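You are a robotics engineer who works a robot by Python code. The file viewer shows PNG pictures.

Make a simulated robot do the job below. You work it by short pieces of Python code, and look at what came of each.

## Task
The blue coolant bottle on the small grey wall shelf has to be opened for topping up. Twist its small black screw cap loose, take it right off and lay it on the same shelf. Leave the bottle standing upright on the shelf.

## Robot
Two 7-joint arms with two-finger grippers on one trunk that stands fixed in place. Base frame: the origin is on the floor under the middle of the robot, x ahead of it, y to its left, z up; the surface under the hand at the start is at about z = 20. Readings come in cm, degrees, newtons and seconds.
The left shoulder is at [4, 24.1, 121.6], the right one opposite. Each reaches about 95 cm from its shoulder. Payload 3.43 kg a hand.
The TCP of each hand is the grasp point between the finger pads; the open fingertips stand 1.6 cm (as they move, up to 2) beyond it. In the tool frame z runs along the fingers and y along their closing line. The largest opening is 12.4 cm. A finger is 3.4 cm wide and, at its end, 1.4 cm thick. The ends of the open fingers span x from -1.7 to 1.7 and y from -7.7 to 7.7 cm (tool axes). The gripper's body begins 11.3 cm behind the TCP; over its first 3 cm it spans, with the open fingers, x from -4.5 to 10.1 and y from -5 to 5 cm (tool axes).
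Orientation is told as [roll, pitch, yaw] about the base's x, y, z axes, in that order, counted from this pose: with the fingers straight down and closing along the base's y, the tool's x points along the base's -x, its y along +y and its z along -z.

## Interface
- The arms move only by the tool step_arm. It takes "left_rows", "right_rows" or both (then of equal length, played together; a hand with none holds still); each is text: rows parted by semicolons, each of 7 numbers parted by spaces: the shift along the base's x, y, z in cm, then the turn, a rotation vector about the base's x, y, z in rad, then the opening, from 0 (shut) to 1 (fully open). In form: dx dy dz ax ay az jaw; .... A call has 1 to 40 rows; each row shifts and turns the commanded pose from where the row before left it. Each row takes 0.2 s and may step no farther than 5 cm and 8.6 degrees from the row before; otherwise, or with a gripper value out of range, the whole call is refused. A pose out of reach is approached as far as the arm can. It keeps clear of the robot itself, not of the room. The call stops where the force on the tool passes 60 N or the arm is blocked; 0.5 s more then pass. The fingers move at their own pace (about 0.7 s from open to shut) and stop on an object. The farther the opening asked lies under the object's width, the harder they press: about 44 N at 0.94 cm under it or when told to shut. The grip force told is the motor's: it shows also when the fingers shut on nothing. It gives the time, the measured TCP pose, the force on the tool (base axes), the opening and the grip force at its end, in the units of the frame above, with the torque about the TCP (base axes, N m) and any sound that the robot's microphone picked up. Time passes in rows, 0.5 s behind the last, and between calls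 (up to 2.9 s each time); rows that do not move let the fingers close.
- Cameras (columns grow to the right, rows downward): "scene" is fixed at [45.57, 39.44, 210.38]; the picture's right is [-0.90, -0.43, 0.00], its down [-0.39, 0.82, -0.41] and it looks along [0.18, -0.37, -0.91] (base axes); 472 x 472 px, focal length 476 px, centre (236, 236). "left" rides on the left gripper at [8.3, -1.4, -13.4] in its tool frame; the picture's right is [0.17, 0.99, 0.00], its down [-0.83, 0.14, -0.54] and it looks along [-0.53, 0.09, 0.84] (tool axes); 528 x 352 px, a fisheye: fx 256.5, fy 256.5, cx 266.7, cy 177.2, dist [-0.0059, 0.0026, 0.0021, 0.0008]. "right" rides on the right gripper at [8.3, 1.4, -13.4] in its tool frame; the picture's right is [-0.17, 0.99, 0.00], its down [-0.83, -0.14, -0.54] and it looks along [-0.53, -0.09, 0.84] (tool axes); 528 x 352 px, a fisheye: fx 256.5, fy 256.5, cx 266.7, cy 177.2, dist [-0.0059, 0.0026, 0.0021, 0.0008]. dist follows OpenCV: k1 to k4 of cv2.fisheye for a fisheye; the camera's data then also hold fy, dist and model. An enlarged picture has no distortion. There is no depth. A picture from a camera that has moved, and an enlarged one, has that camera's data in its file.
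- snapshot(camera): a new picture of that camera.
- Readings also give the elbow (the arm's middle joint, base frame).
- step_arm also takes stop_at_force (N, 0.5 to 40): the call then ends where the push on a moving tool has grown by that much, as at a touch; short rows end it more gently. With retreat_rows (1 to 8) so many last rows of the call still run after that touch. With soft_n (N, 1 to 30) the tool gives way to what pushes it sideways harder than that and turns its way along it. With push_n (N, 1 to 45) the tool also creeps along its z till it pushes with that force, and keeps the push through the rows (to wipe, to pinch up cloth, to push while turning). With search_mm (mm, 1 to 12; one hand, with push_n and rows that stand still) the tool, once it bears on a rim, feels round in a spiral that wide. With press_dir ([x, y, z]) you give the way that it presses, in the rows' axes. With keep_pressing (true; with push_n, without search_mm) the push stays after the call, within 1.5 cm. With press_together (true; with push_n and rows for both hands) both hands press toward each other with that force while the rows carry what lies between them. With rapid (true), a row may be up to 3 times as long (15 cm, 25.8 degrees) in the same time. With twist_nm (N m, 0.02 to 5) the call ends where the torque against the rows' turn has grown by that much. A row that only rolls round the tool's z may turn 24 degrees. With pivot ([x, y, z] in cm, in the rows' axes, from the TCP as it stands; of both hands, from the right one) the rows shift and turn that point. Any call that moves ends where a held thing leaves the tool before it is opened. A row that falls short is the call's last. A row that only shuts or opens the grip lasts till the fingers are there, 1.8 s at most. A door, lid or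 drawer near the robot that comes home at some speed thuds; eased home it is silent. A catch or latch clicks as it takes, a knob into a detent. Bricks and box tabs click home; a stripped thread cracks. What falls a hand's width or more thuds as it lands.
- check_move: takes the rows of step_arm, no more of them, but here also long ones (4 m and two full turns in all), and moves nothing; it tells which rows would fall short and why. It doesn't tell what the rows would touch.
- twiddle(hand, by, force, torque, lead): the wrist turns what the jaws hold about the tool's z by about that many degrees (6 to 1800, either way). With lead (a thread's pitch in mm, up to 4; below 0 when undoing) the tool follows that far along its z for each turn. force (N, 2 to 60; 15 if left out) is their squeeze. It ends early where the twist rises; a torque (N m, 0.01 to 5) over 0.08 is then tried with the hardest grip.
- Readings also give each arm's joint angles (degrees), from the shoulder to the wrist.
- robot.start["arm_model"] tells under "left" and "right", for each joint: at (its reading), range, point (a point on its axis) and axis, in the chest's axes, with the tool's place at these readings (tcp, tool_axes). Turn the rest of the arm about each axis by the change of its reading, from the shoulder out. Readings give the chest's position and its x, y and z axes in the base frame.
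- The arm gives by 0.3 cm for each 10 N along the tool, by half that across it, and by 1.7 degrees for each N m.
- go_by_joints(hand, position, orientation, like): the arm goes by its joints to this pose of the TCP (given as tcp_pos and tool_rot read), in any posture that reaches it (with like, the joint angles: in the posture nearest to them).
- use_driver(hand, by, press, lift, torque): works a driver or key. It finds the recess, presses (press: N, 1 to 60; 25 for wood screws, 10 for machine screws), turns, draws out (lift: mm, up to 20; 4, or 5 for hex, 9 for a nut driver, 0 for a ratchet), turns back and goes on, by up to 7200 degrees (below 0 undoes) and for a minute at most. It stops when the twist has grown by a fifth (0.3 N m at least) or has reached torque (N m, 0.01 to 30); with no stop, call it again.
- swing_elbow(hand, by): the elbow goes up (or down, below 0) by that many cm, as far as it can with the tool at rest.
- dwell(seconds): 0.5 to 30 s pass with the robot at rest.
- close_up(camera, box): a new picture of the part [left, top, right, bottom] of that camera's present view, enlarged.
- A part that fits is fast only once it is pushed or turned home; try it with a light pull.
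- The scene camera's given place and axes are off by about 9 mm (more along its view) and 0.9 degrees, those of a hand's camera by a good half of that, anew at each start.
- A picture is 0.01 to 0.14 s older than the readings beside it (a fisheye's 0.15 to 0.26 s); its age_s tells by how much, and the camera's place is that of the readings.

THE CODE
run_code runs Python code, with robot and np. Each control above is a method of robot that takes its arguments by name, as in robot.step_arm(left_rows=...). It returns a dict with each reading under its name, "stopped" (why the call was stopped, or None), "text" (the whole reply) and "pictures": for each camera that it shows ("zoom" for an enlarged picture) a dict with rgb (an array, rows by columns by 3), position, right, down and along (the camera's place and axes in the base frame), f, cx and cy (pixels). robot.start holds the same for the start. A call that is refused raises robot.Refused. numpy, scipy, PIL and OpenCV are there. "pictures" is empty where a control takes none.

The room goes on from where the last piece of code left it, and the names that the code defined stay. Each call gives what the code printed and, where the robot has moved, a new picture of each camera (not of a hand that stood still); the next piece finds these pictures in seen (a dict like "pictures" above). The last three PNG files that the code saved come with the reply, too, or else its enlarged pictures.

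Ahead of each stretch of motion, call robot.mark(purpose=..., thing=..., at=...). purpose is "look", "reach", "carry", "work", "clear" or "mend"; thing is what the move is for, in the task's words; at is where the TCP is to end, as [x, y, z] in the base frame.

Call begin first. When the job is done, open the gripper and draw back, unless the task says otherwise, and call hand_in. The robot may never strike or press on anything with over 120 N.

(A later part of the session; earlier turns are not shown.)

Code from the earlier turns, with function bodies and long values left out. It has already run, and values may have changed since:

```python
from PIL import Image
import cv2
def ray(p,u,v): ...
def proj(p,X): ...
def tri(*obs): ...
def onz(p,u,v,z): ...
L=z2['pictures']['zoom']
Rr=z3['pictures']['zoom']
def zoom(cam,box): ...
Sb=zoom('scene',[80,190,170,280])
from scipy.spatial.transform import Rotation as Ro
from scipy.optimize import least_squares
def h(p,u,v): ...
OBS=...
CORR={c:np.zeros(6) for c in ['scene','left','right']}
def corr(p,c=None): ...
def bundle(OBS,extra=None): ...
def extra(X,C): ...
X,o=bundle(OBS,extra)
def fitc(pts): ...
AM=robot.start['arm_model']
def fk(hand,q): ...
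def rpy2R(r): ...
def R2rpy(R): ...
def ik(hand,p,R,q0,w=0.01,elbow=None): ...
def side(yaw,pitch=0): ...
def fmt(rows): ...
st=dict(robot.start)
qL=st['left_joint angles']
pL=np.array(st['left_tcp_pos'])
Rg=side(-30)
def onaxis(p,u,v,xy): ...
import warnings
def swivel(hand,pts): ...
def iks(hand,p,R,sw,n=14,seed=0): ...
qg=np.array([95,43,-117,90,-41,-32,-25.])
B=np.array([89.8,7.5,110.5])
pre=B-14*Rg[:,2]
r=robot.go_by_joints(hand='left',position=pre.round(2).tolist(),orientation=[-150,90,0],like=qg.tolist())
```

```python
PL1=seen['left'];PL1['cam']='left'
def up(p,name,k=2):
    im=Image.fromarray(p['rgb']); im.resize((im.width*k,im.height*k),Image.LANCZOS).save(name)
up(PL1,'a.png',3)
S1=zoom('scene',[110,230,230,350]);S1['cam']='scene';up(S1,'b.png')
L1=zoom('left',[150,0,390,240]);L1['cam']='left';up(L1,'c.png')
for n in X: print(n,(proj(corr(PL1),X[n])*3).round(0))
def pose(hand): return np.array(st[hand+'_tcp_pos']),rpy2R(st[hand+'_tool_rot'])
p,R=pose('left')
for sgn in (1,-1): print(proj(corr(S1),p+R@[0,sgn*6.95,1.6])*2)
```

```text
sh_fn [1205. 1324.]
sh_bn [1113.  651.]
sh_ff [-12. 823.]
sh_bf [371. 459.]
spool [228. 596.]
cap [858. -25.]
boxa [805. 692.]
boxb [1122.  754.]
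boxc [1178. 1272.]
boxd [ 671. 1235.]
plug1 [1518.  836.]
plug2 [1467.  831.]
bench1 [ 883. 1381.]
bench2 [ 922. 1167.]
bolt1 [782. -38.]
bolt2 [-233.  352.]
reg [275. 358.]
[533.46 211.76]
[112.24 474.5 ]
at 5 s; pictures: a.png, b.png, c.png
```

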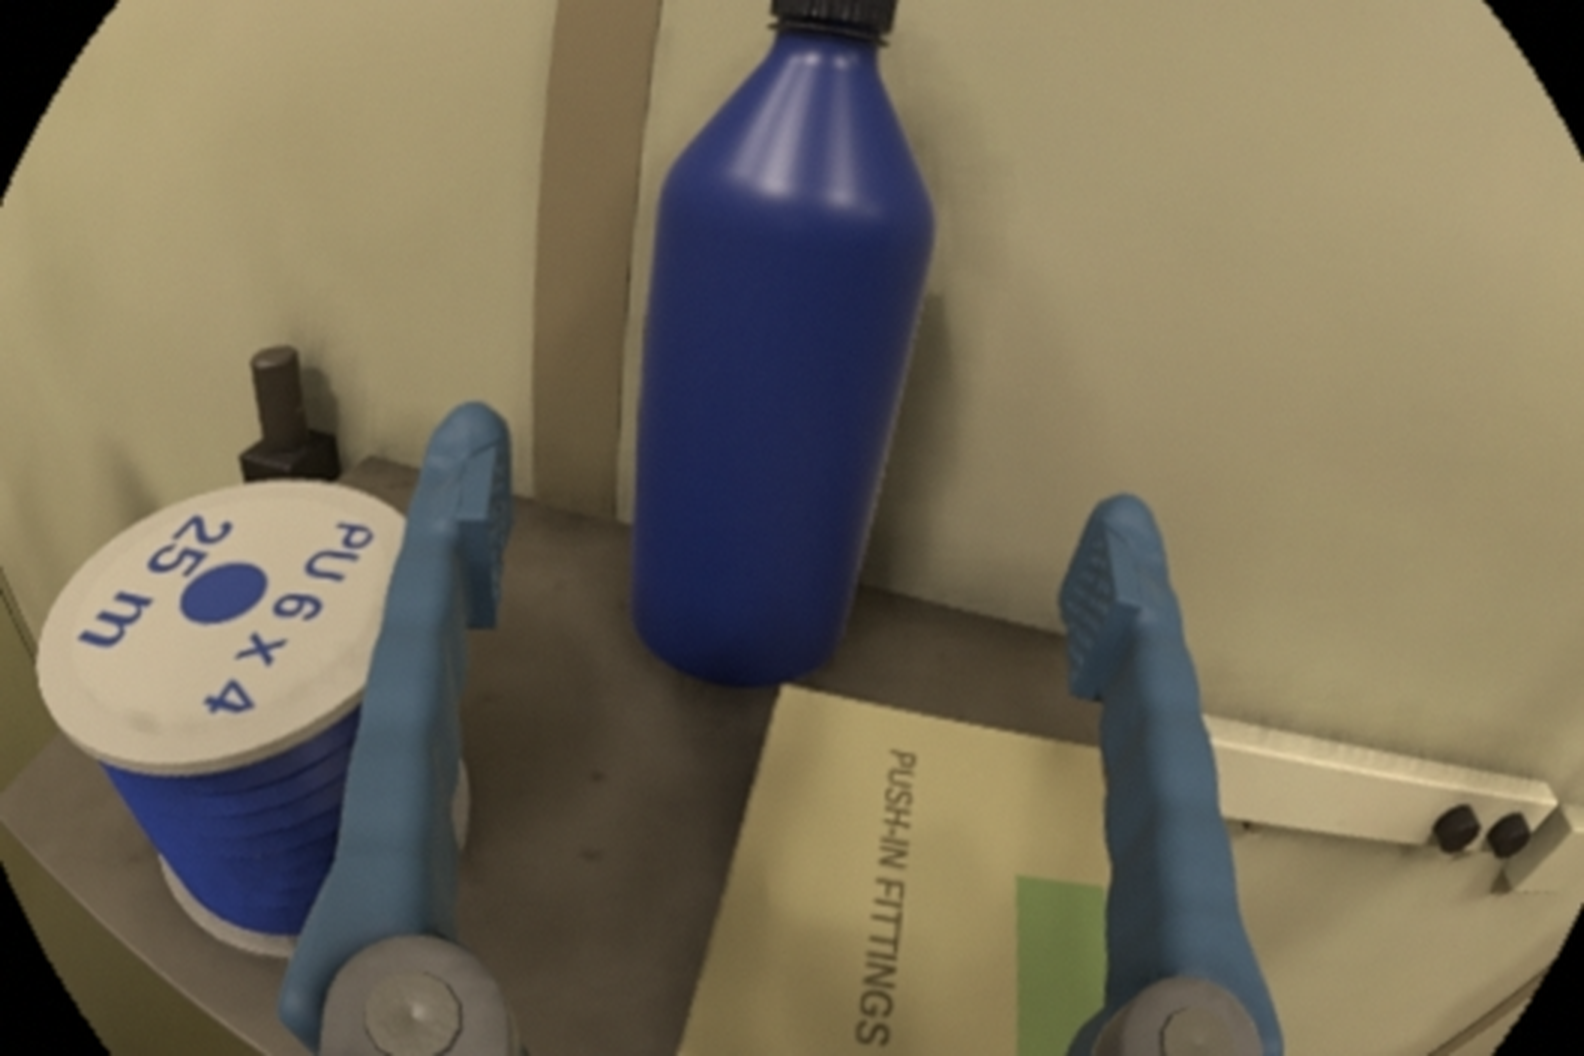

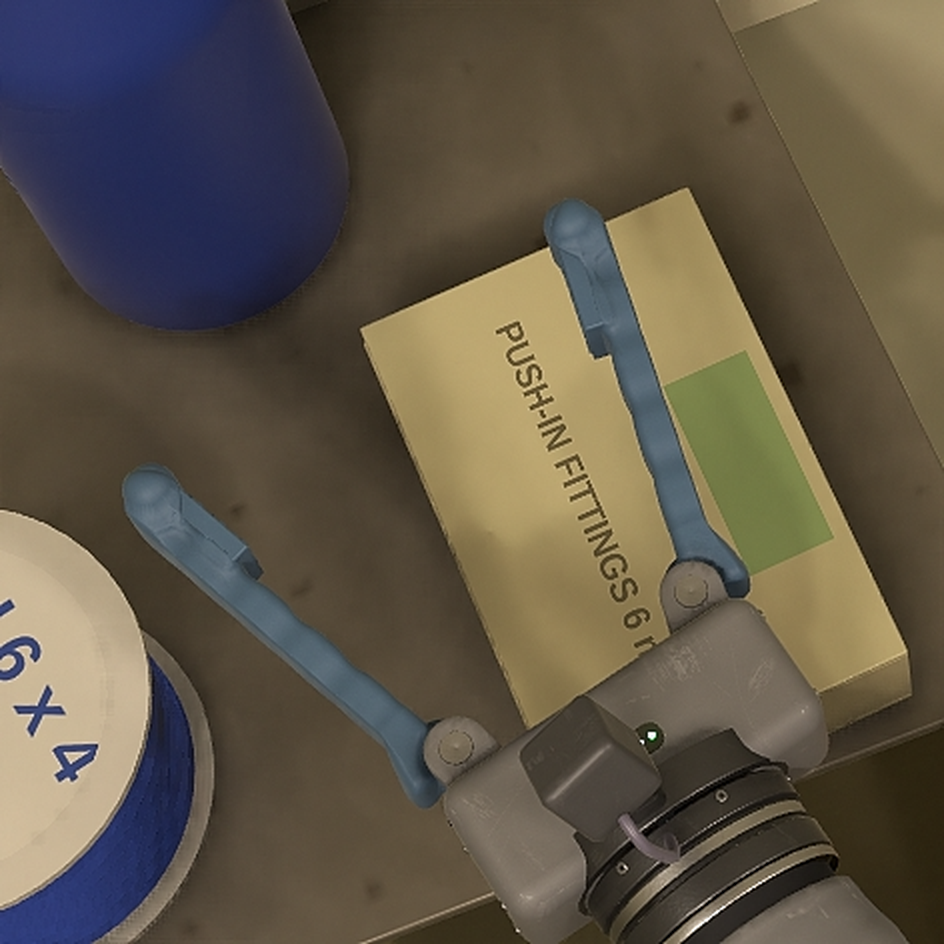

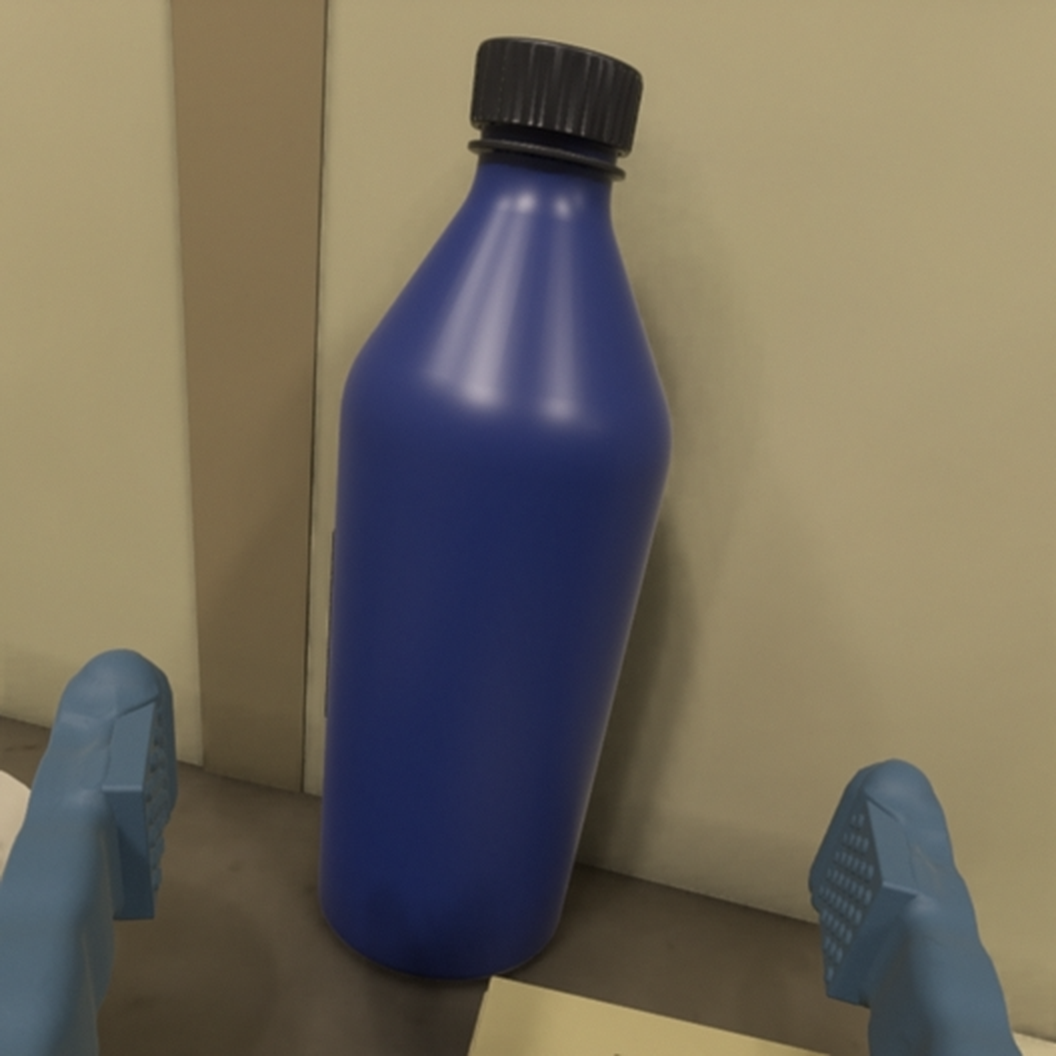

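```python
def t3(p,u,v):return (p,(u+.5)/3-.5,(v+.5)/3-.5)
OBS['sh_ff'].append(t3(PL1,-3,812))
OBS['sh_bf'].append(t3(PL1,370,455))
OBS['spool'].append(t3(PL1,224,593))
OBS['boxa'].append(h(L1,492,977))
OBS['plug1'].append(t3(PL1,1508,836));OBS['plug2'].append(t3(PL1,1456,829))
OBS['reg'].append(t3(PL1,274,356))
OBS['green1']=[h(S1,665,385),t3(PL1,1017,877),(L,236,141),(Rr,173,130)]
OBS['spot1']=[h(S1,305,587),t3(PL1,590,854)]
OBS['strip1']=[(Sb,103,311),h(L1,304,793)]
OBS['strip2']=[(Sb,9,351),h(L1,203,766)]
OBS['padl']=[h(L1,143,790),h(S1,246,545)]
OBS['padr']=[h(L1,881,882),h(S1,583,330)]
OBS['hinl']=[t3(PL1,412,1014),h(S1,455,746)]
OBS['hinr']=[t3(PL1,1203,1042),h(S1,691,592)]
p1,R1=pose('left')
def extra(X,C):
    r=[(X[n][2]-X['sh_fn'][2])/.1 for n in ['sh_bn','sh_ff','sh_bf','spot1','strip1','strip2']]
    r+=[(X[n][2]-X['boxa'][2])/.1 for n in ['boxb','boxc','boxd','green1']]
    for a,b in [('padl','padr'),('hinl','hinr')]:
        A=R1.T@(X[a]-p1);Bq=R1.T@(X[b]-p1)
        r+=list((A-Bq*[1,-1,1])/.08)
    return r
X,o=bundle(OBS,extra)
print(o.cost)
for c in CORR:print(c,np.degrees(CORR[c][:3]),CORR[c][3:])
for n in X:print(n,X[n],[ (proj(corr(p),X[n])-[u,v]).round(1).tolist() for p,u,v in OBS[n]])
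for n in ['padl','padr','hinl','hinr']:print(n,R1.T@(X[n]-p1))
zs=X['sh_fn'][2]
c=corr(Sb)
print(fitc([onz(c,u,v,zs+0.3) for u,v in [(218,404),(240,422),(280,431),(320,423),(355,401),(380,369),(390,335)]])[0])
def tang(obs,x0):
    def f(x):
        r=[]
        for p,u,v in obs:
            o,d=ray(corr(p),u,v);d2=d[:2]/np.linalg.norm(d[:2]);e=x[:2]-o[:2];r.append(abs(d2[0]*e[1]-d2[1]*e[0])-x[2])
        return r
    o=least_squares(f,x0);return o.x,o.fun
print(tang([h(L1,340,430),h(L1,321,880),h(L1,667,470),h(L1,570,880),(Sb,130,280),(Sb,200,385),(Sb,330,170),(Sb,378,280)],[89.8,7.5,4.8]))
for uv in [(477,48),(643,75),(471,122),(632,150),(469,146),(626,175)]:print(uv,onaxis(corr(L1),uv[0]/2,uv[1]/2,X['cap'][:2]))
for uv in [(138,466),(565,199)]:print('tip',R1.T@(onz(corr(S1),uv[0]/2,uv[1]/2,111.3)-p1))
```

```text
18.197727153439622
scene [ 0.91 -0.34  0.88] [-0.01  0.06 -1.18]
left [ 0.04 -0.01  0.47] [-0.1  -0.44  0.54]
right [-0.33  0.31 -0.17] [ 0.1   0.31 -0.31]
sh_fn [58.43 10.76 96.12] [[1.1, 0.1], [0.8, 0.5], [-0.8, -0.1]]
sh_bn [82.48 -9.43 96.11] [[1.1, 0.6], [0.0, 0.5]]
sh_ff [88.82 42.2  96.07] [[1.1, -0.0], [-1.1, 0.4], [-0.1, 0.2], [-0.8, 0.0]]
sh_bf [112.45  22.89  96.14] [[-0.6, 0.2], [-0.5, -0.1], [-0.1, 0.3]]
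spool [ 86.07  27.34 106.07] [[0.2, 0.4], [0.7, -0.3], [0.2, -0.2]]
cap [ 90.95   7.47 123.27] [[0.4, -1.1], [0.1, -0.0]]
boxa [ 82.38  10.64 101.01] [[-0.2, 1.1], [0.2, -0.5], [0.1, -0.1], [0.1, -0.3]]
boxb [ 75.17   1.94 101.01] [[0.0, -0.7], [-0.1, -0.4], [0.4, 0.2]]
boxc [ 62.16  12.97 101.02] [[-0.5, 0.7], [-0.3, -0.1]]
boxd [ 69.39  21.44 101.01] [[0.2, -0.1], [0.0, 0.1]]
plug1 [ 54.83 -35.    90.07] [[0.4, 0.1], [0.3, 0.1], [-0.2, 0.0], [-0.0, -0.1]]
plug2 [ 59.12 -30.35  90.08] [[0.4, -0.2], [0.5, 0.2], [-0.3, 0.2], [0.0, 0.1]]
bench1 [47.77  6.   19.04] [[-0.5, -0.6], [-0.0, 0.0], [0.4, -0.8]]
bench2 [ 68.76 -13.11  19.47] [[0.1, -0.2], [0.3, 0.1], [-0.1, 0.0]]
bolt1 [ 21.51  46.7  109.27] [[-0.0, 0.0], [0.0, -0.0]]
bolt2 [109.43  60.56 111.04] [[-0.0, -0.1], [0.1, 0.1]]
reg [113.83  28.28 103.04] [[0.2, -1.0], [0.7, 0.0], [0.1, 0.0]]
green1 [ 72.77   8.42 101.02] [[-1.2, 1.5], [-0.2, 0.0], [-1.8, -0.4], [0.8, -0.2]]
spot1 [81.5  17.98 96.13] [[-3.9, 1.3], [0.3, 0.1]]
strip1 [100.61   9.98  96.12] [[0.6, 0.3], [-0.0, -0.1]]
strip2 [104.06  13.82  96.17] [[-4.8, -2.7], [0.1, 0.5]]
padl [ 78.46  20.45 111.8 ] [[-0.0, -0.1], [0.6, 0.5]]
padr [ 72.92  10.85 111.8 ] [[-0.1, 0.1], [0.7, -0.3]]
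hinl [ 70.47  23.06 112.11] [[0.0, 0.0], [-0.3, -0.0]]
hinr [ 66.67  16.51 112.09] [[0.0, 0.0], [-0.7, -0.9]]
padl [ 1.25 -5.54 -2.2 ]
padr [ 1.29  5.54 -2.18]
hinl [  1.58  -3.78 -10.42]
hinr [  1.57   3.78 -10.43]
[91.1   7.39  4.9 ]
(array([91.53,  7.11,  5.07]), array([ 0.05, -0.05, -0.08,  0.04,  0.06, -0.07, -0.02,  0.07]))
(477, 48) (np.float64(123.12645798235143), np.float64(2.1645508908684623))
(643, 75) (np.float64(123.25715974564034), np.float64(1.9836517843647619))
(471, 122) (np.float64(121.69129845963663), np.float64(2.121500230925124))
(632, 150) (np.float64(121.76966874524123), np.float64(2.0581804316048387))
(469, 146) (np.float64(121.2026084517482), np.float64(2.1082214758854665))
(626, 175) (np.float64(121.24031534872772), np.float64(2.0245746052077758))
tip [ 0.75 -6.87  1.81]
tip [0.79 7.31 1.76]
at 5 s; pictures: none, as the robot has not moved
```

```python
def ease(n):
    s=np.linspace(0,1,n+1);return np.diff(s*s*(3-2*s))
def go(**k):
    r=robot.step_arm(**k);st.update(r);print(r['text']);return r
d=14.9*Rg[:,2];lat=0.51*np.array([.5,.866,0])
w=ease(8);wl=np.concatenate([ease(4),np.zeros(4)])
rows=[[*(d*a+lat*b),0,0,0,1] for a,b in zip(w,wl)]+[[0,0,0,0,0,0,.82],[0,0,0,0,0,0,0],[0,0,0,0,0,0,0]]
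robot.mark(purpose='reach',thing='blue coolant bottle',at=(p1+d+lat).round(1).tolist())
print(robot.check_move(left_rows=fmt(rows))['text'])
r=go(left_rows=fmt(rows))
```

```text
every row is in reach
time: 8.2
left_tcp_pos: [90.78, 7.44, 110.49]
left_tool_rot: [-126.3, 90.0, 23.9]
left_contact_force: [-0.2, -0.4, 0.2]
left_mean force: [0.11, 0.29, 0.03]
left_torque: [-0.03, 0.06, 0.0]
left_opening: 9.86
left_grasp_force: 43.5
left_joint angles: [85.3, 17.9, -103.1, 46.9, -83.8, -15.9, 8.4]
left_elbow: [39.57, 32.55, 117.75]
right_tcp_pos: [32.75, -9.39, 138.72]
right_tool_rot: [0.1, 0.0, 4.7]
right_contact_force: [-0.7, -0.5, 0.6]
right_mean force: [-0.18, 0.1, 0.01]
right_torque: [-0.01, 0.03, -0.02]
right_opening: 12.42
right_grasp_force: 0.2
right_joint angles: [146.1, 27.8, -91.0, 93.2, -91.5, 141.1, -164.5]
right_elbow: [22.98, -38.34, 149.69]
left joints allow a turn about the tool's z of: [200.0, -160.0]
chest position: [0.01, -0.14, 121.62]
chest axes: [[1.0, 0.0, 0.0], [0.0, 1.0, 0.0], [0.0, 0.0, 1.0]]
at 8 s; pictures: scene, left
```

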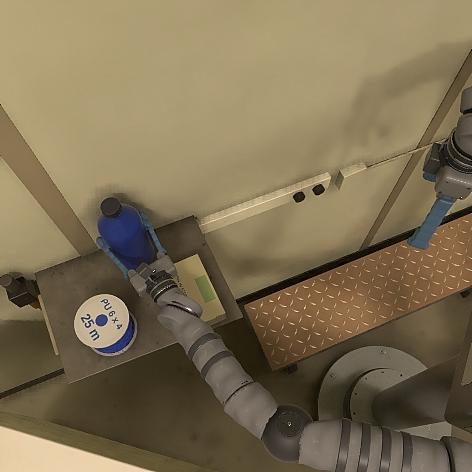

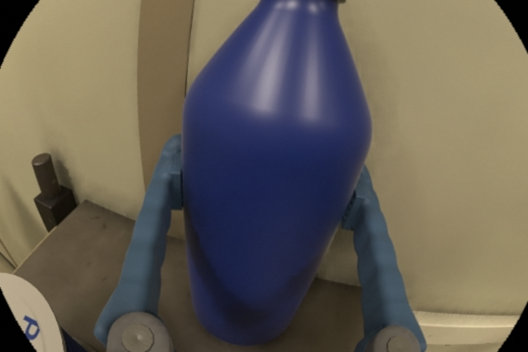

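```python
pG,RG=pose('left');PLg=seen['left'];PLg['cam']='left'
print('swivel L',swivel('left',fk('left',st['left_joint angles'])[2]),'R',swivel('right',fk('right',st['right_joint angles'])[2]))
Lg=zoom('left',[170,0,410,240]);Lg['cam']='left';up(Lg,'a.png')
Sg=zoom('scene',[80,190,190,300]);Sg['cam']='scene';up(Sg,'b.png')
for yaw in [0,-90,-180,-270]:
    for q in iks('right',np.array([54.3,-5.1,131]),rpy2R([0,0,yaw]),30,n=5):print(yaw,q.round(0),fk('right',q)[2][3])
for th in [26,30,35]:
  for sw in [0,30]:
    Rl=Ro.from_euler('z',10,degrees=True).as_matrix()@rpy2R([0,-th,0])
    for q in iks('right',np.array([80,-1.2,98.6]),Rl,sw,n=5):print('lay',th,sw,q.round(0),fk('right',q)[2][3])
```

```text
swivel L 11.831053570450074 R 22.870525027145053
-90 [ 133.   10. -108.   60.  -96.  130.  -88.] [ 31.5  -27.51 145.81]
-180 [ 133.   10. -108.   60.  -96.  130.    2.] [ 31.5  -27.51 145.81]
-270 [ 133.   10. -108.   60.  -96.  130.   92.] [ 31.5  -27.51 145.81]
lay 26 0 [ 89.  -2. -90.  33. 100. -78.  50.] [ 40.49 -19.77 121.1 ]
lay 26 30 [  97.   -4. -119.   33.  125.  -67.   46.] [ 40.25 -18.86 124.58]
lay 30 0 [ 89.   2. -90.  43.  94. -75.  56.] [ 40.72 -22.69 120.67]
lay 30 30 [  99.   -0. -119.   43.  116.  -61.   52.] [ 40.43 -21.39 125.64]
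lay 35 0 [ 88.   6. -91.  52.  86. -71.  62.] [ 40.72 -25.26 120.06]
lay 35 30 [ 100.    3. -119.   52.  105.  -55.   60.] [ 40.46 -23.58 126.31]
at 8 s; pictures: a.png, b.png
```

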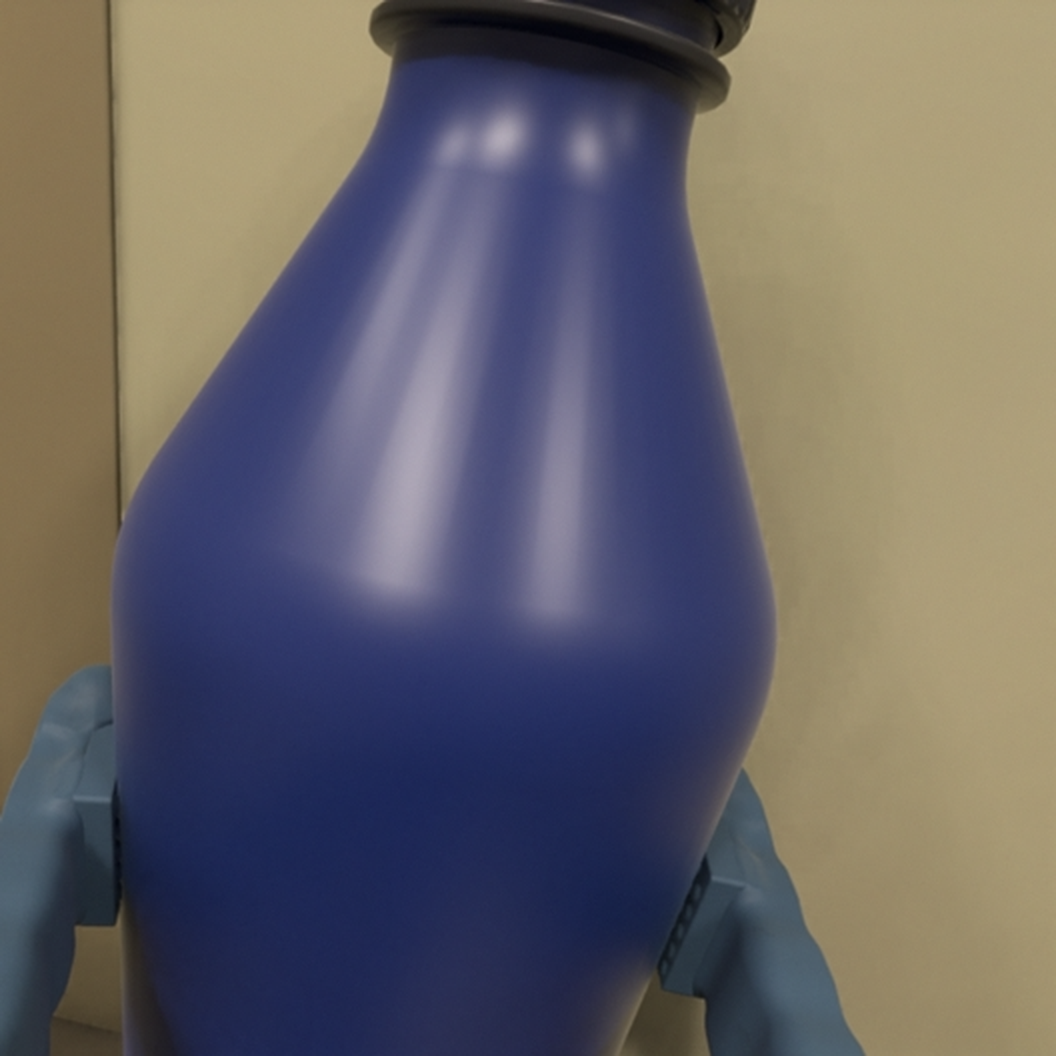

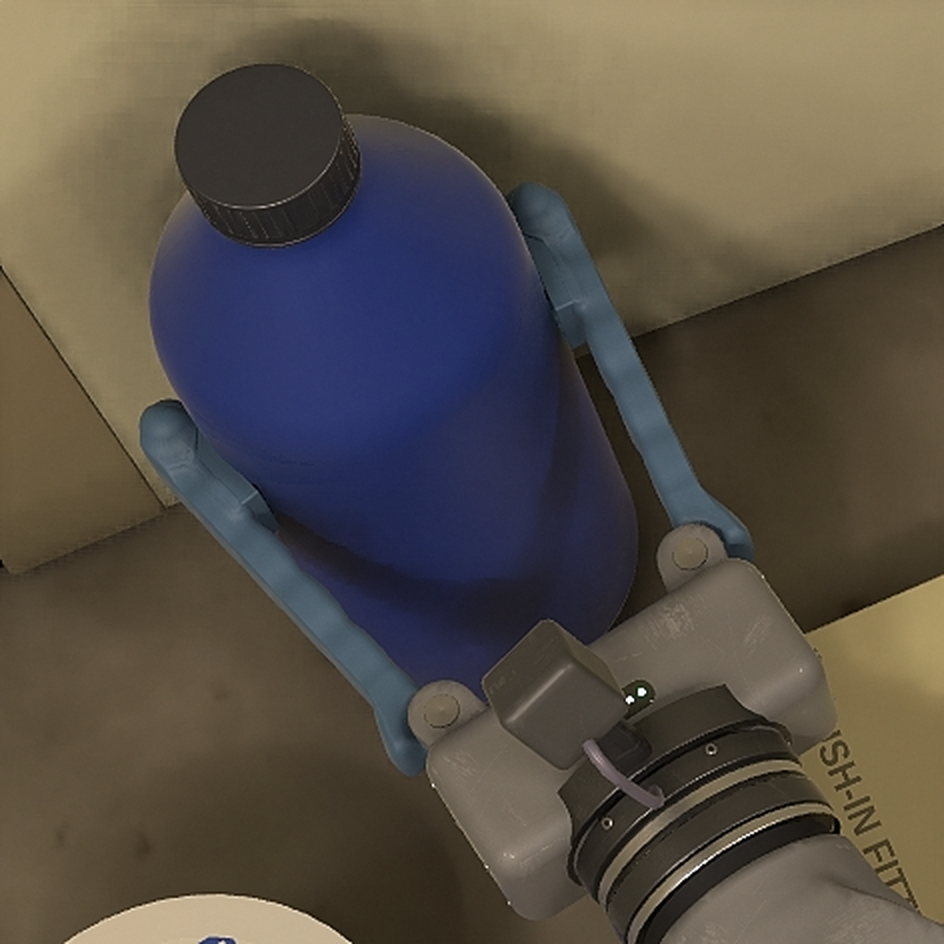

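```python
W=np.array([54,-5,118.])
robot.mark(purpose='carry',thing='blue coolant bottle',at=W.tolist())
d=np.array([-2.0,1.4,7.5])
rows=[[*(d*a),0,0,0,0] for a in ease(6)]
r=go(left_rows=fmt(rows))
print('swivel L',swivel('left',fk('left',st['left_joint angles'])[2]))
```

```text
time: 10.4
left_tcp_pos: [88.59, 8.91, 118.87]
left_tool_rot: [-174.4, 89.1, -24.2]
left_contact_force: [-2.9, 1.7, 7.6]
left_torque: [-0.13, 0.0, 0.01]
left_opening: 6.27
left_grasp_force: 23.3
left_joint angles: [94.4, 24.9, -105.1, 59.9, -56.6, -12.6, -16.7]
left_elbow: [38.22, 36.78, 123.53]
right_tcp_pos: [32.63, -9.35, 138.61]
right_tool_rot: [0.1, 0.0, 4.7]
right_contact_force: [-0.5, -0.1, 0.0]
right_torque: [0.04, 0.03, -0.01]
right_opening: 12.42
right_grasp_force: 0.1
right_joint angles: [146.1, 27.8, -91.0, 93.2, -91.5, 141.1, -164.5]
right_elbow: [22.98, -38.34, 149.69]
left joints allow a turn about the tool's z of: [190.0, -360.0]
chest position: [-0.09, 0.08, 121.6]
chest axes: [[1.0, 0.0, 0.0005], [0.0, 1.0, 0.0], [-0.0005, 0.0, 1.0]]
stopped in row 6 (left hand): the held thing left the tool; the commanded pose is now the measured one
swivel L 13.558390509184
at 10 s; pictures: scene, left
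```

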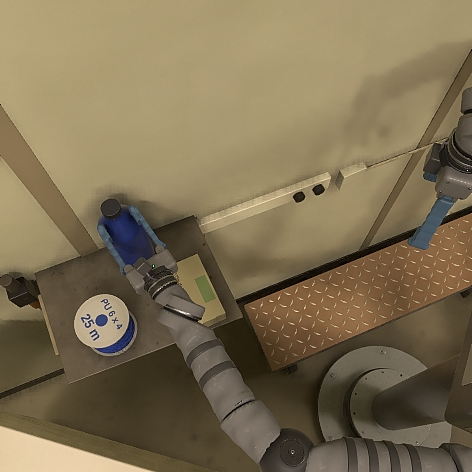

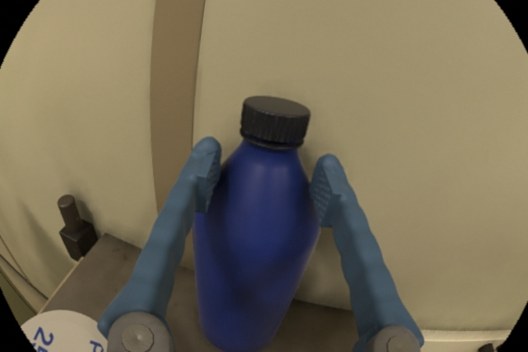

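```python
PL2=seen['left'];PL2['cam']='left'
L2=zoom('left',[120,70,400,350]);L2['cam']='left';up(L2,'a.png')
S2=zoom('scene',[80,190,190,300]);S2['cam']='scene';up(S2,'b.png')
print(r.keys())
```

```text
dict_keys(['stopped', 'text', 'time', 'left_tcp_pos', 'left_tool_rot', 'left_contact_force', 'left_torque', 'left_opening', 'left_grasp_force', 'left_joint angles', 'left_elbow', 'right_tcp_pos', 'right_tool_rot', 'right_contact_force', 'right_torque', 'right_opening', 'right_grasp_force', 'right_joint angles', 'right_elbow', "left joints allow a turn about the tool's z of", 'chest position', 'chest axes', 'stopped in row 6 (left hand)', 'pictures'])
at 10 s; pictures: a.png, b.png
```

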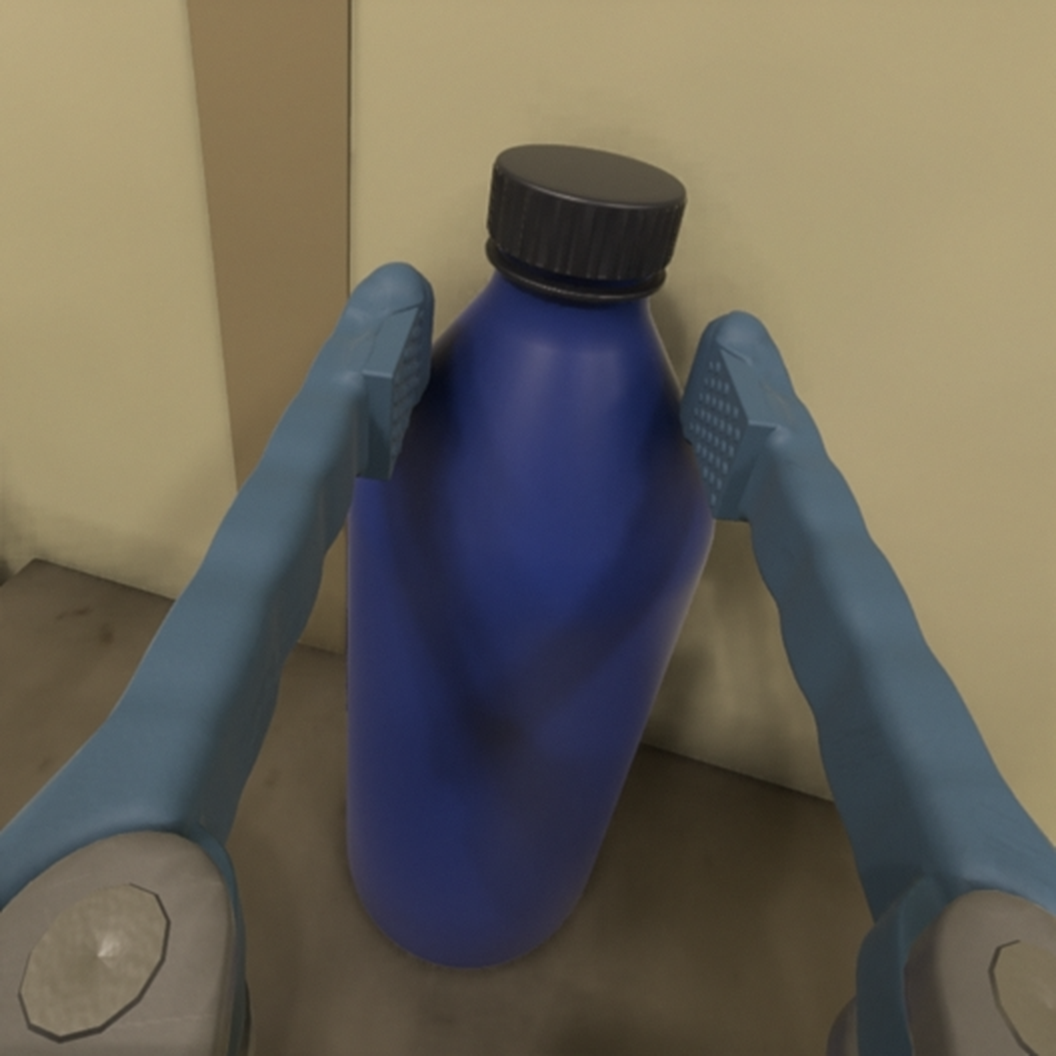

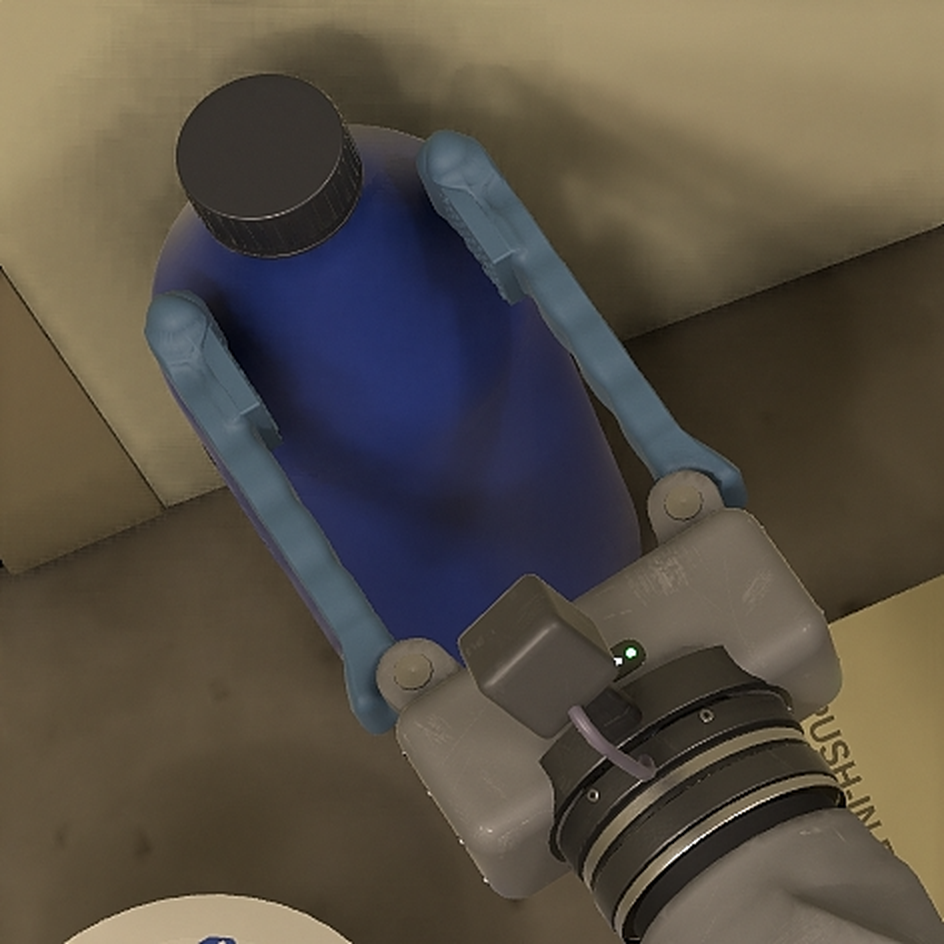

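```python
OBS['cap2']=[h(S2,263,146),h(L2,590,174)]
OBS['sh_bf'].append(h(L2,36,559))
OBS['hinl2']=[h(L2,92,958),h(S2,412,670)]
OBS['hinr2']=[h(S2,683,502),(PL2,(1203.5)/3-.5,1042.5/3-.5)]
OBS['padl2']=[h(L2,392,376),h(S2,260,404)]
OBS['padr2']=[h(L2,751,425),h(S2,497,263)]
p2,R2=pose('left')
extra1=extra
def extra(X,C):
    r=extra1(X,C)
    for a,b in [('padl2','padr2'),('hinl2','hinr2')]:
        r+=list((R2.T@(X[a]-p2)-(R2.T@(X[b]-p2))*[1,-1,1])/.1)
    r.append((X['cap2'][2]-X['cap'][2])/.05)
    return r
X,o=bundle(OBS,extra);print(o.cost)
for c in CORR:print(c,np.degrees(CORR[c][:3]),CORR[c][3:])
for n in ['cap','cap2','sh_bn','sh_bf','sh_fn','boxa','boxb','strip1']:print(n,X[n])
for n in ['padl2','padr2','hinl2','hinr2']:print(n,R2.T@(X[n]-p2))
wd=(X['sh_bf']-X['sh_bn']);wd/=np.linalg.norm(wd);wn=np.array([wd[1],-wd[0],0])
print('to wall',(X['sh_bn']-X['cap2'])@wn,wn)
print('cap in tool at first grip',RG.T@(onz(corr(Sg),261/2,135/2,X['cap2'][2])-pG))
for uv in [(256,496),(557,308),(195,432),(528,232)]:print('pad at first grip',RG.T@(onz(corr(Sg),uv[0]/2,uv[1]/2,pG[2]+1.2)-pG))
```

```text
20.845664934165807
scene [ 0.89 -0.36  0.94] [ 0.04 -0.02 -1.37]
left [ 0.01 -0.04  0.54] [-0.07 -0.46  0.55]
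right [-0.33  0.3  -0.13] [ 0.08  0.29 -0.33]
cap [ 91.01   7.41 123.27]
cap2 [ 90.83   7.68 123.27]
sh_bn [82.54 -9.49 96.03]
sh_bf [112.68  22.73  96.05]
sh_fn [58.47 10.75 96.05]
boxa [ 82.41  10.6  100.99]
boxb [ 75.19   1.9  100.98]
strip1 [100.74   9.92  96.04]
padl2 [ 1.61 -3.31 -1.94]
padr2 [ 1.56  3.28 -1.96]
hinl2 [  1.77  -3.92 -10.37]
hinr2 [  1.76   3.86 -10.34]
to wall 5.6756515841853235 [ 0.73 -0.68  0.  ]
cap in tool at first grip [12.78 -0.06  0.2 ]
pad at first grip [ 1.2  -4.81 -2.12]
pad at first grip [ 1.2   4.65 -1.98]
pad at first grip [ 1.2  -5.24  0.51]
pad at first grip [1.2  5.19 0.51]
at 10 s; pictures: none, as the robot has not moved
```

```python
def rvec(Ra,Rb):return Ro.from_matrix(Rb@Ra.T).as_rotvec()
T=np.array([90.85,7.65,110.])+1.4*Rg[:,2]
robot.mark(purpose='mend',thing='blue coolant bottle',at=T.round(1).tolist())
p,R=pose('left');d=T-p;rv=rvec(R,Rg)
rows=[[0,0,0,0,0,0,1]]+[[*(d*a),*(rv*a),1] for a in ease(7)]+[[0,0,0,0,0,0,1],[0,0,0,0,0,0,0],[0,0,0,0,0,0,0],[0,0,0,0,0,0,0]]
print(robot.check_move(left_rows=fmt(rows))['text'])
def brief(r,hands=('left',)):
    for k,v in r.items():
        if k in('text','pictures','chest axes'):continue
        if k.startswith(('left','right')) and not k.startswith(hands):continue
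        print(k,':',v)
def go(hands=None,**k):
    r=robot.step_arm(**k);st.update(r)
    brief(r,hands or tuple(x for x in('left','right') if x+'_rows' in k));return r
r=go(left_rows=fmt(rows))
pG2,RG2=pose('left')
La=zoom('left',[170,0,410,240]);La['cam']='left';up(La,'a.png',1)
if not r['stopped'] and np.linalg.norm(r['left_contact_force'])<8 and r['left_opening']>9.5:
    r=go(left_rows=fmt([[-.03,.02,.2,0,0,0,0]]*5+[[0,0,0,0,0,0,0]]*3))
Lc=zoom('left',[170,0,410,240]);Lc['cam']='left';up(Lc,'b.png',1)
S3=zoom('scene',[80,190,190,300]);S3['cam']='scene';up(S3,'c.png')
```

```text
every row is in reach
stopped : None
time : 15.4
left_tcp_pos : [92.37, 6.72, 109.42]
left_tool_rot : [-10.7, 89.7, 139.2]
left_contact_force : [-1.2, 0.0, 0.0]
left_mean force : [-0.32, 0.0, 0.28]
left_torque : [-0.08, 0.13, -0.02]
left_opening : 10.66
left_grasp_force : 43.5
left_joint angles : [85.1, 12.3, -107.4, 36.4, -99.1, -18.5, 29.7]
left_elbow : [40.1, 28.9, 117.77]
left joints allow a turn about the tool's z of : [230.0, -140.0]
chest position : [0.1, 0.13, 121.55]
stopped : None
time : 17.2
left_tcp_pos : [92.25, 7.04, 110.46]
left_tool_rot : [-27.7, 89.7, 122.2]
left_contact_force : [-0.1, 0.4, -10.3]
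left_mean force : [0.01, -0.31, -10.41]
left_torque : [-0.1, -0.17, -0.04]
left_opening : 10.66
left_grasp_force : 43.6
left_joint angles : [85.8, 13.4, -106.5, 38.2, -98.5, -17.3, 27.6]
left_elbow : [40.16, 29.74, 117.74]
left joints allow a turn about the tool's z of : [230.0, -140.0]
chest position : [0.15, 0.13, 121.55]
at 17 s; pictures: scene, left, a.png, b.png, c.png
```

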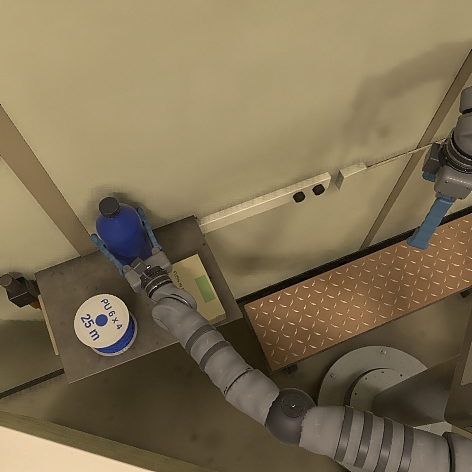

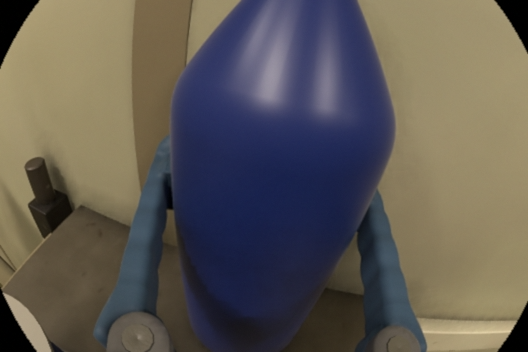

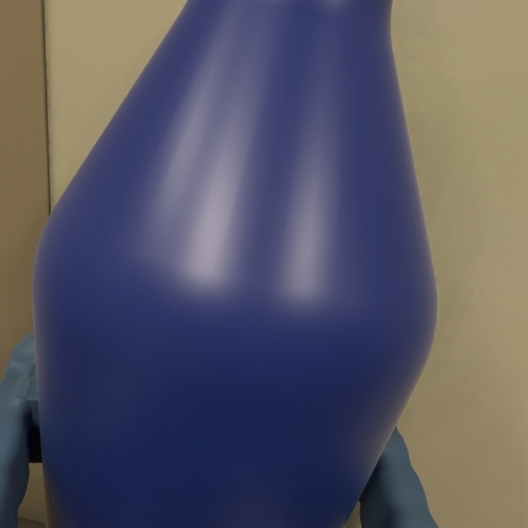

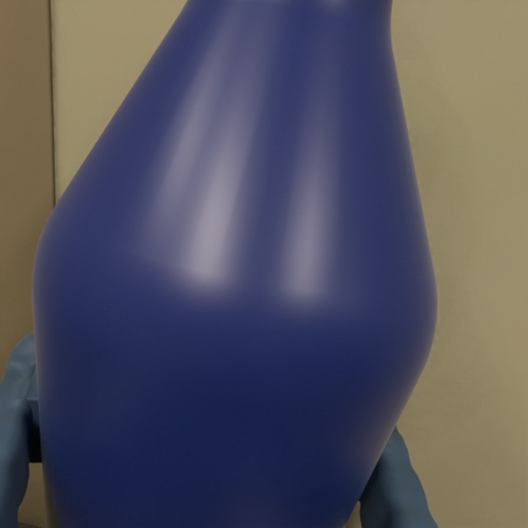

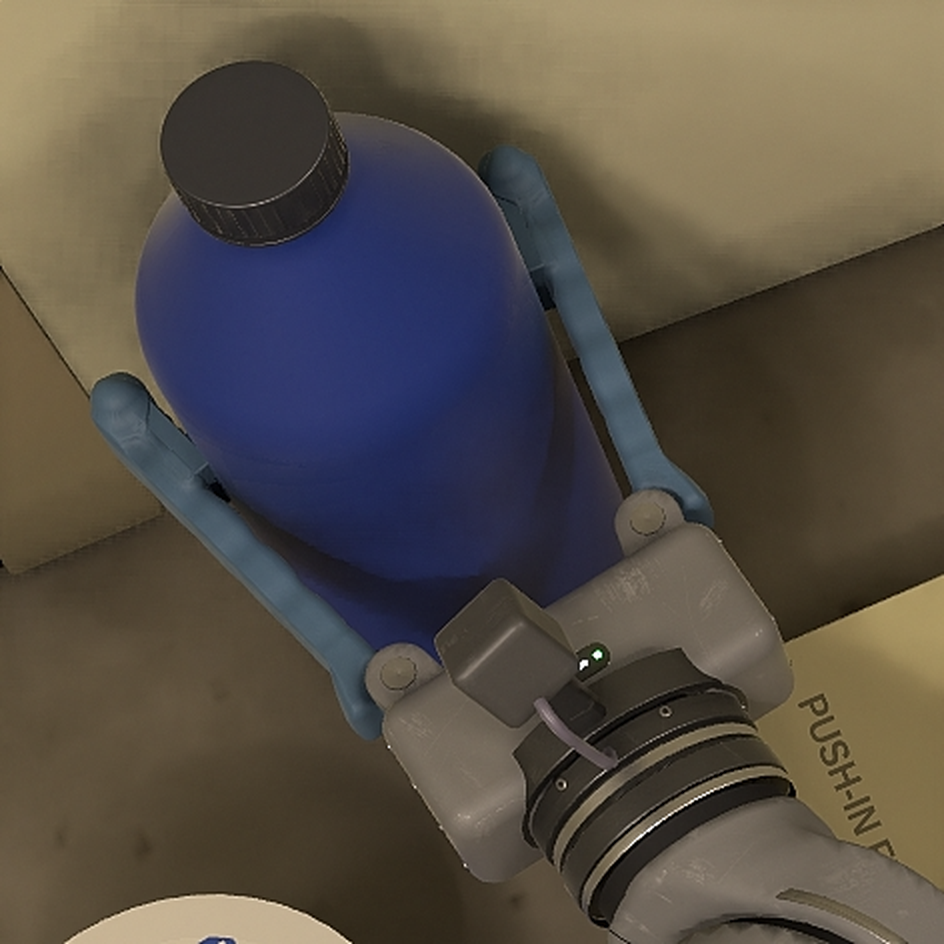

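```python
def edges(p):
    im=p['rgb'].astype(float);m=cv2.GaussianBlur(im[...,2]-im[...,1],(0,0),1.0)
    out=[]
    for y in (30,80,130,180,330):
        row=m[y-3:y+4].mean(0);idx=np.where(row>0)[0]
        a,b=idx[0],idx[-1]
        out.append((a-row[a]/(row[a]-row[a-1]),b+row[b]/(row[b]-row[min(b+1,len(row)-1)]+1e-9)))
    return np.array(out).T.round(1).tolist()
def slipcheck(name=None):
    z=zoom('left',[170,0,410,240]);z['cam']='left';print('edges',edges(z))
    if name:up(z,name,1)
    return z
print(edges(La));print(edges(Lc));print(La['f'])
slipcheck()
r=robot.dwell(seconds=1.0);st.update(r);brief(r)
z=slipcheck('a.png')
```

```text
[[169.0, 136.5, 104.0, 71.7, 33.9], [389.2, 396.8, 406.2, 415.5, 433.4]]
[[169.0, 136.6, 104.0, 71.7, 33.9], [389.2, 396.9, 406.1, 415.4, 433.4]]
419.6
edges [[169.0, 136.6, 104.0, 71.7, 33.9], [389.2, 396.9, 406.2, 415.5, 433.4]]
stopped : None
time : 18.2
left_tcp_pos : [92.25, 7.03, 110.44]
left_tool_rot : [-33.4, 89.6, 116.6]
left_contact_force : [-0.2, 0.1, -11.7]
left_mean force : [0.31, 0.38, -10.69]
left_torque : [-0.11, -0.16, 0.02]
left_opening : 10.66
left_grasp_force : 43.8
left_joint angles : [85.8, 13.4, -106.5, 38.2, -98.5, -17.3, 27.6]
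left_elbow : [40.16, 29.74, 117.74]
chest position : [0.18, 0.06, 121.62]
edges [[169.1, 136.5, 104.1, 71.7, 34.0], [389.2, 396.9, 406.2, 415.5, 433.3]]
at 18 s; pictures: scene, left, a.png
```

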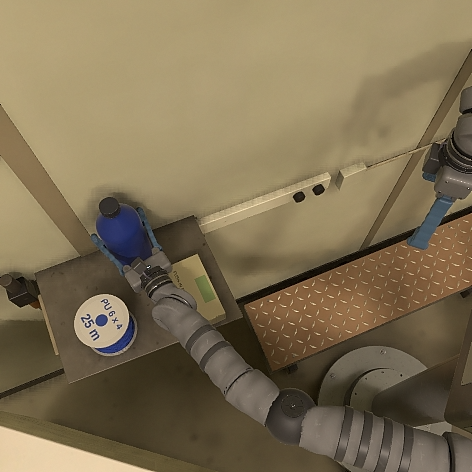

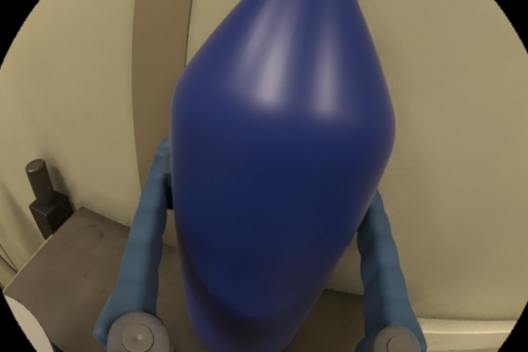

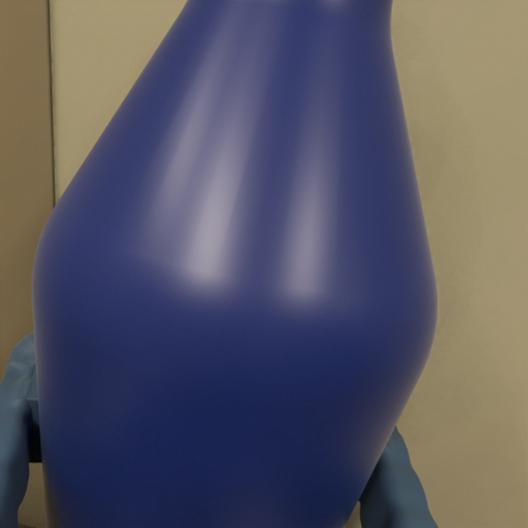

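```python
p,R=pose('left')
robot.mark(purpose='mend',thing='blue coolant bottle',at=(p+[-1.4,1.0,-1.5]).round(1).tolist())
rows=[[-.35,.25,-.2,0,0,0,0]]*4+[[0,0,-.1,0,0,0,0]]*9
r=go(left_rows=fmt(rows),stop_at_force=30)
z=slipcheck('a.png')
```

```text
stopped : None
time : 20.9
left_tcp_pos : [90.84, 8.12, 109.67]
left_tool_rot : [-11.4, 89.7, 138.5]
left_contact_force : [1.0, -0.2, 5.2]
left_torque : [-0.17, 0.01, -0.12]
left_opening : 10.66
left_grasp_force : 43.2
left_joint angles : [83.3, 18.2, -99.6, 45.8, -93.3, -14.7, 14.0]
left_elbow : [39.3, 32.48, 116.7]
left joints allow a turn about the tool's z of : [230.0, -160.0]
chest position : [-0.05, -0.02, 121.67]
edges [[169.0, 136.6, 104.1, 71.4, 34.0], [389.1, 396.8, 406.1, 415.4, 433.2]]
at 21 s; pictures: scene, left, a.png
```

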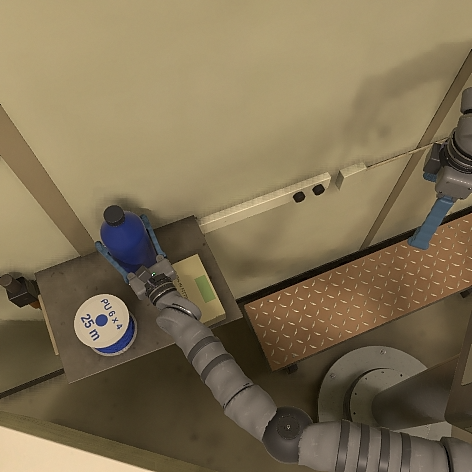

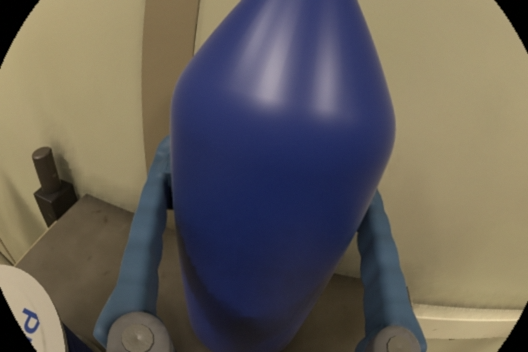

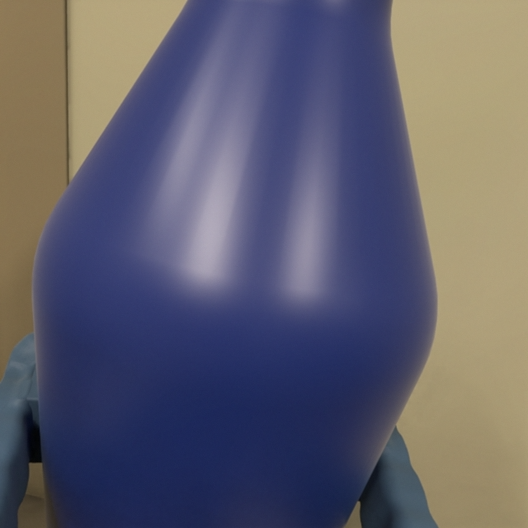

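```python
r=go(left_rows=fmt([[0,0,-.2,0,0,0,0]]*6),stop_at_force=24)
z=slipcheck('a.png')
```

```text
stopped : None
time : 22.4
left_tcp_pos : [90.84, 8.12, 109.67]
left_tool_rot : [-11.0, 89.7, 138.7]
left_contact_force : [-4.5, 1.4, 24.1]
left_torque : [0.06, 0.9, -0.08]
left_opening : 10.66
left_grasp_force : 43.4
left_joint angles : [83.4, 17.9, -100.3, 45.2, -94.1, -15.1, 15.6]
left_elbow : [39.44, 32.46, 116.92]
left joints allow a turn about the tool's z of : [230.0, -150.0]
chest position : [-0.09, -0.05, 121.48]
edges [[169.0, 136.6, 104.2, 71.3, 34.0], [389.1, 396.8, 406.1, 415.4, 433.1]]
at 22 s; pictures: scene, a.png
```

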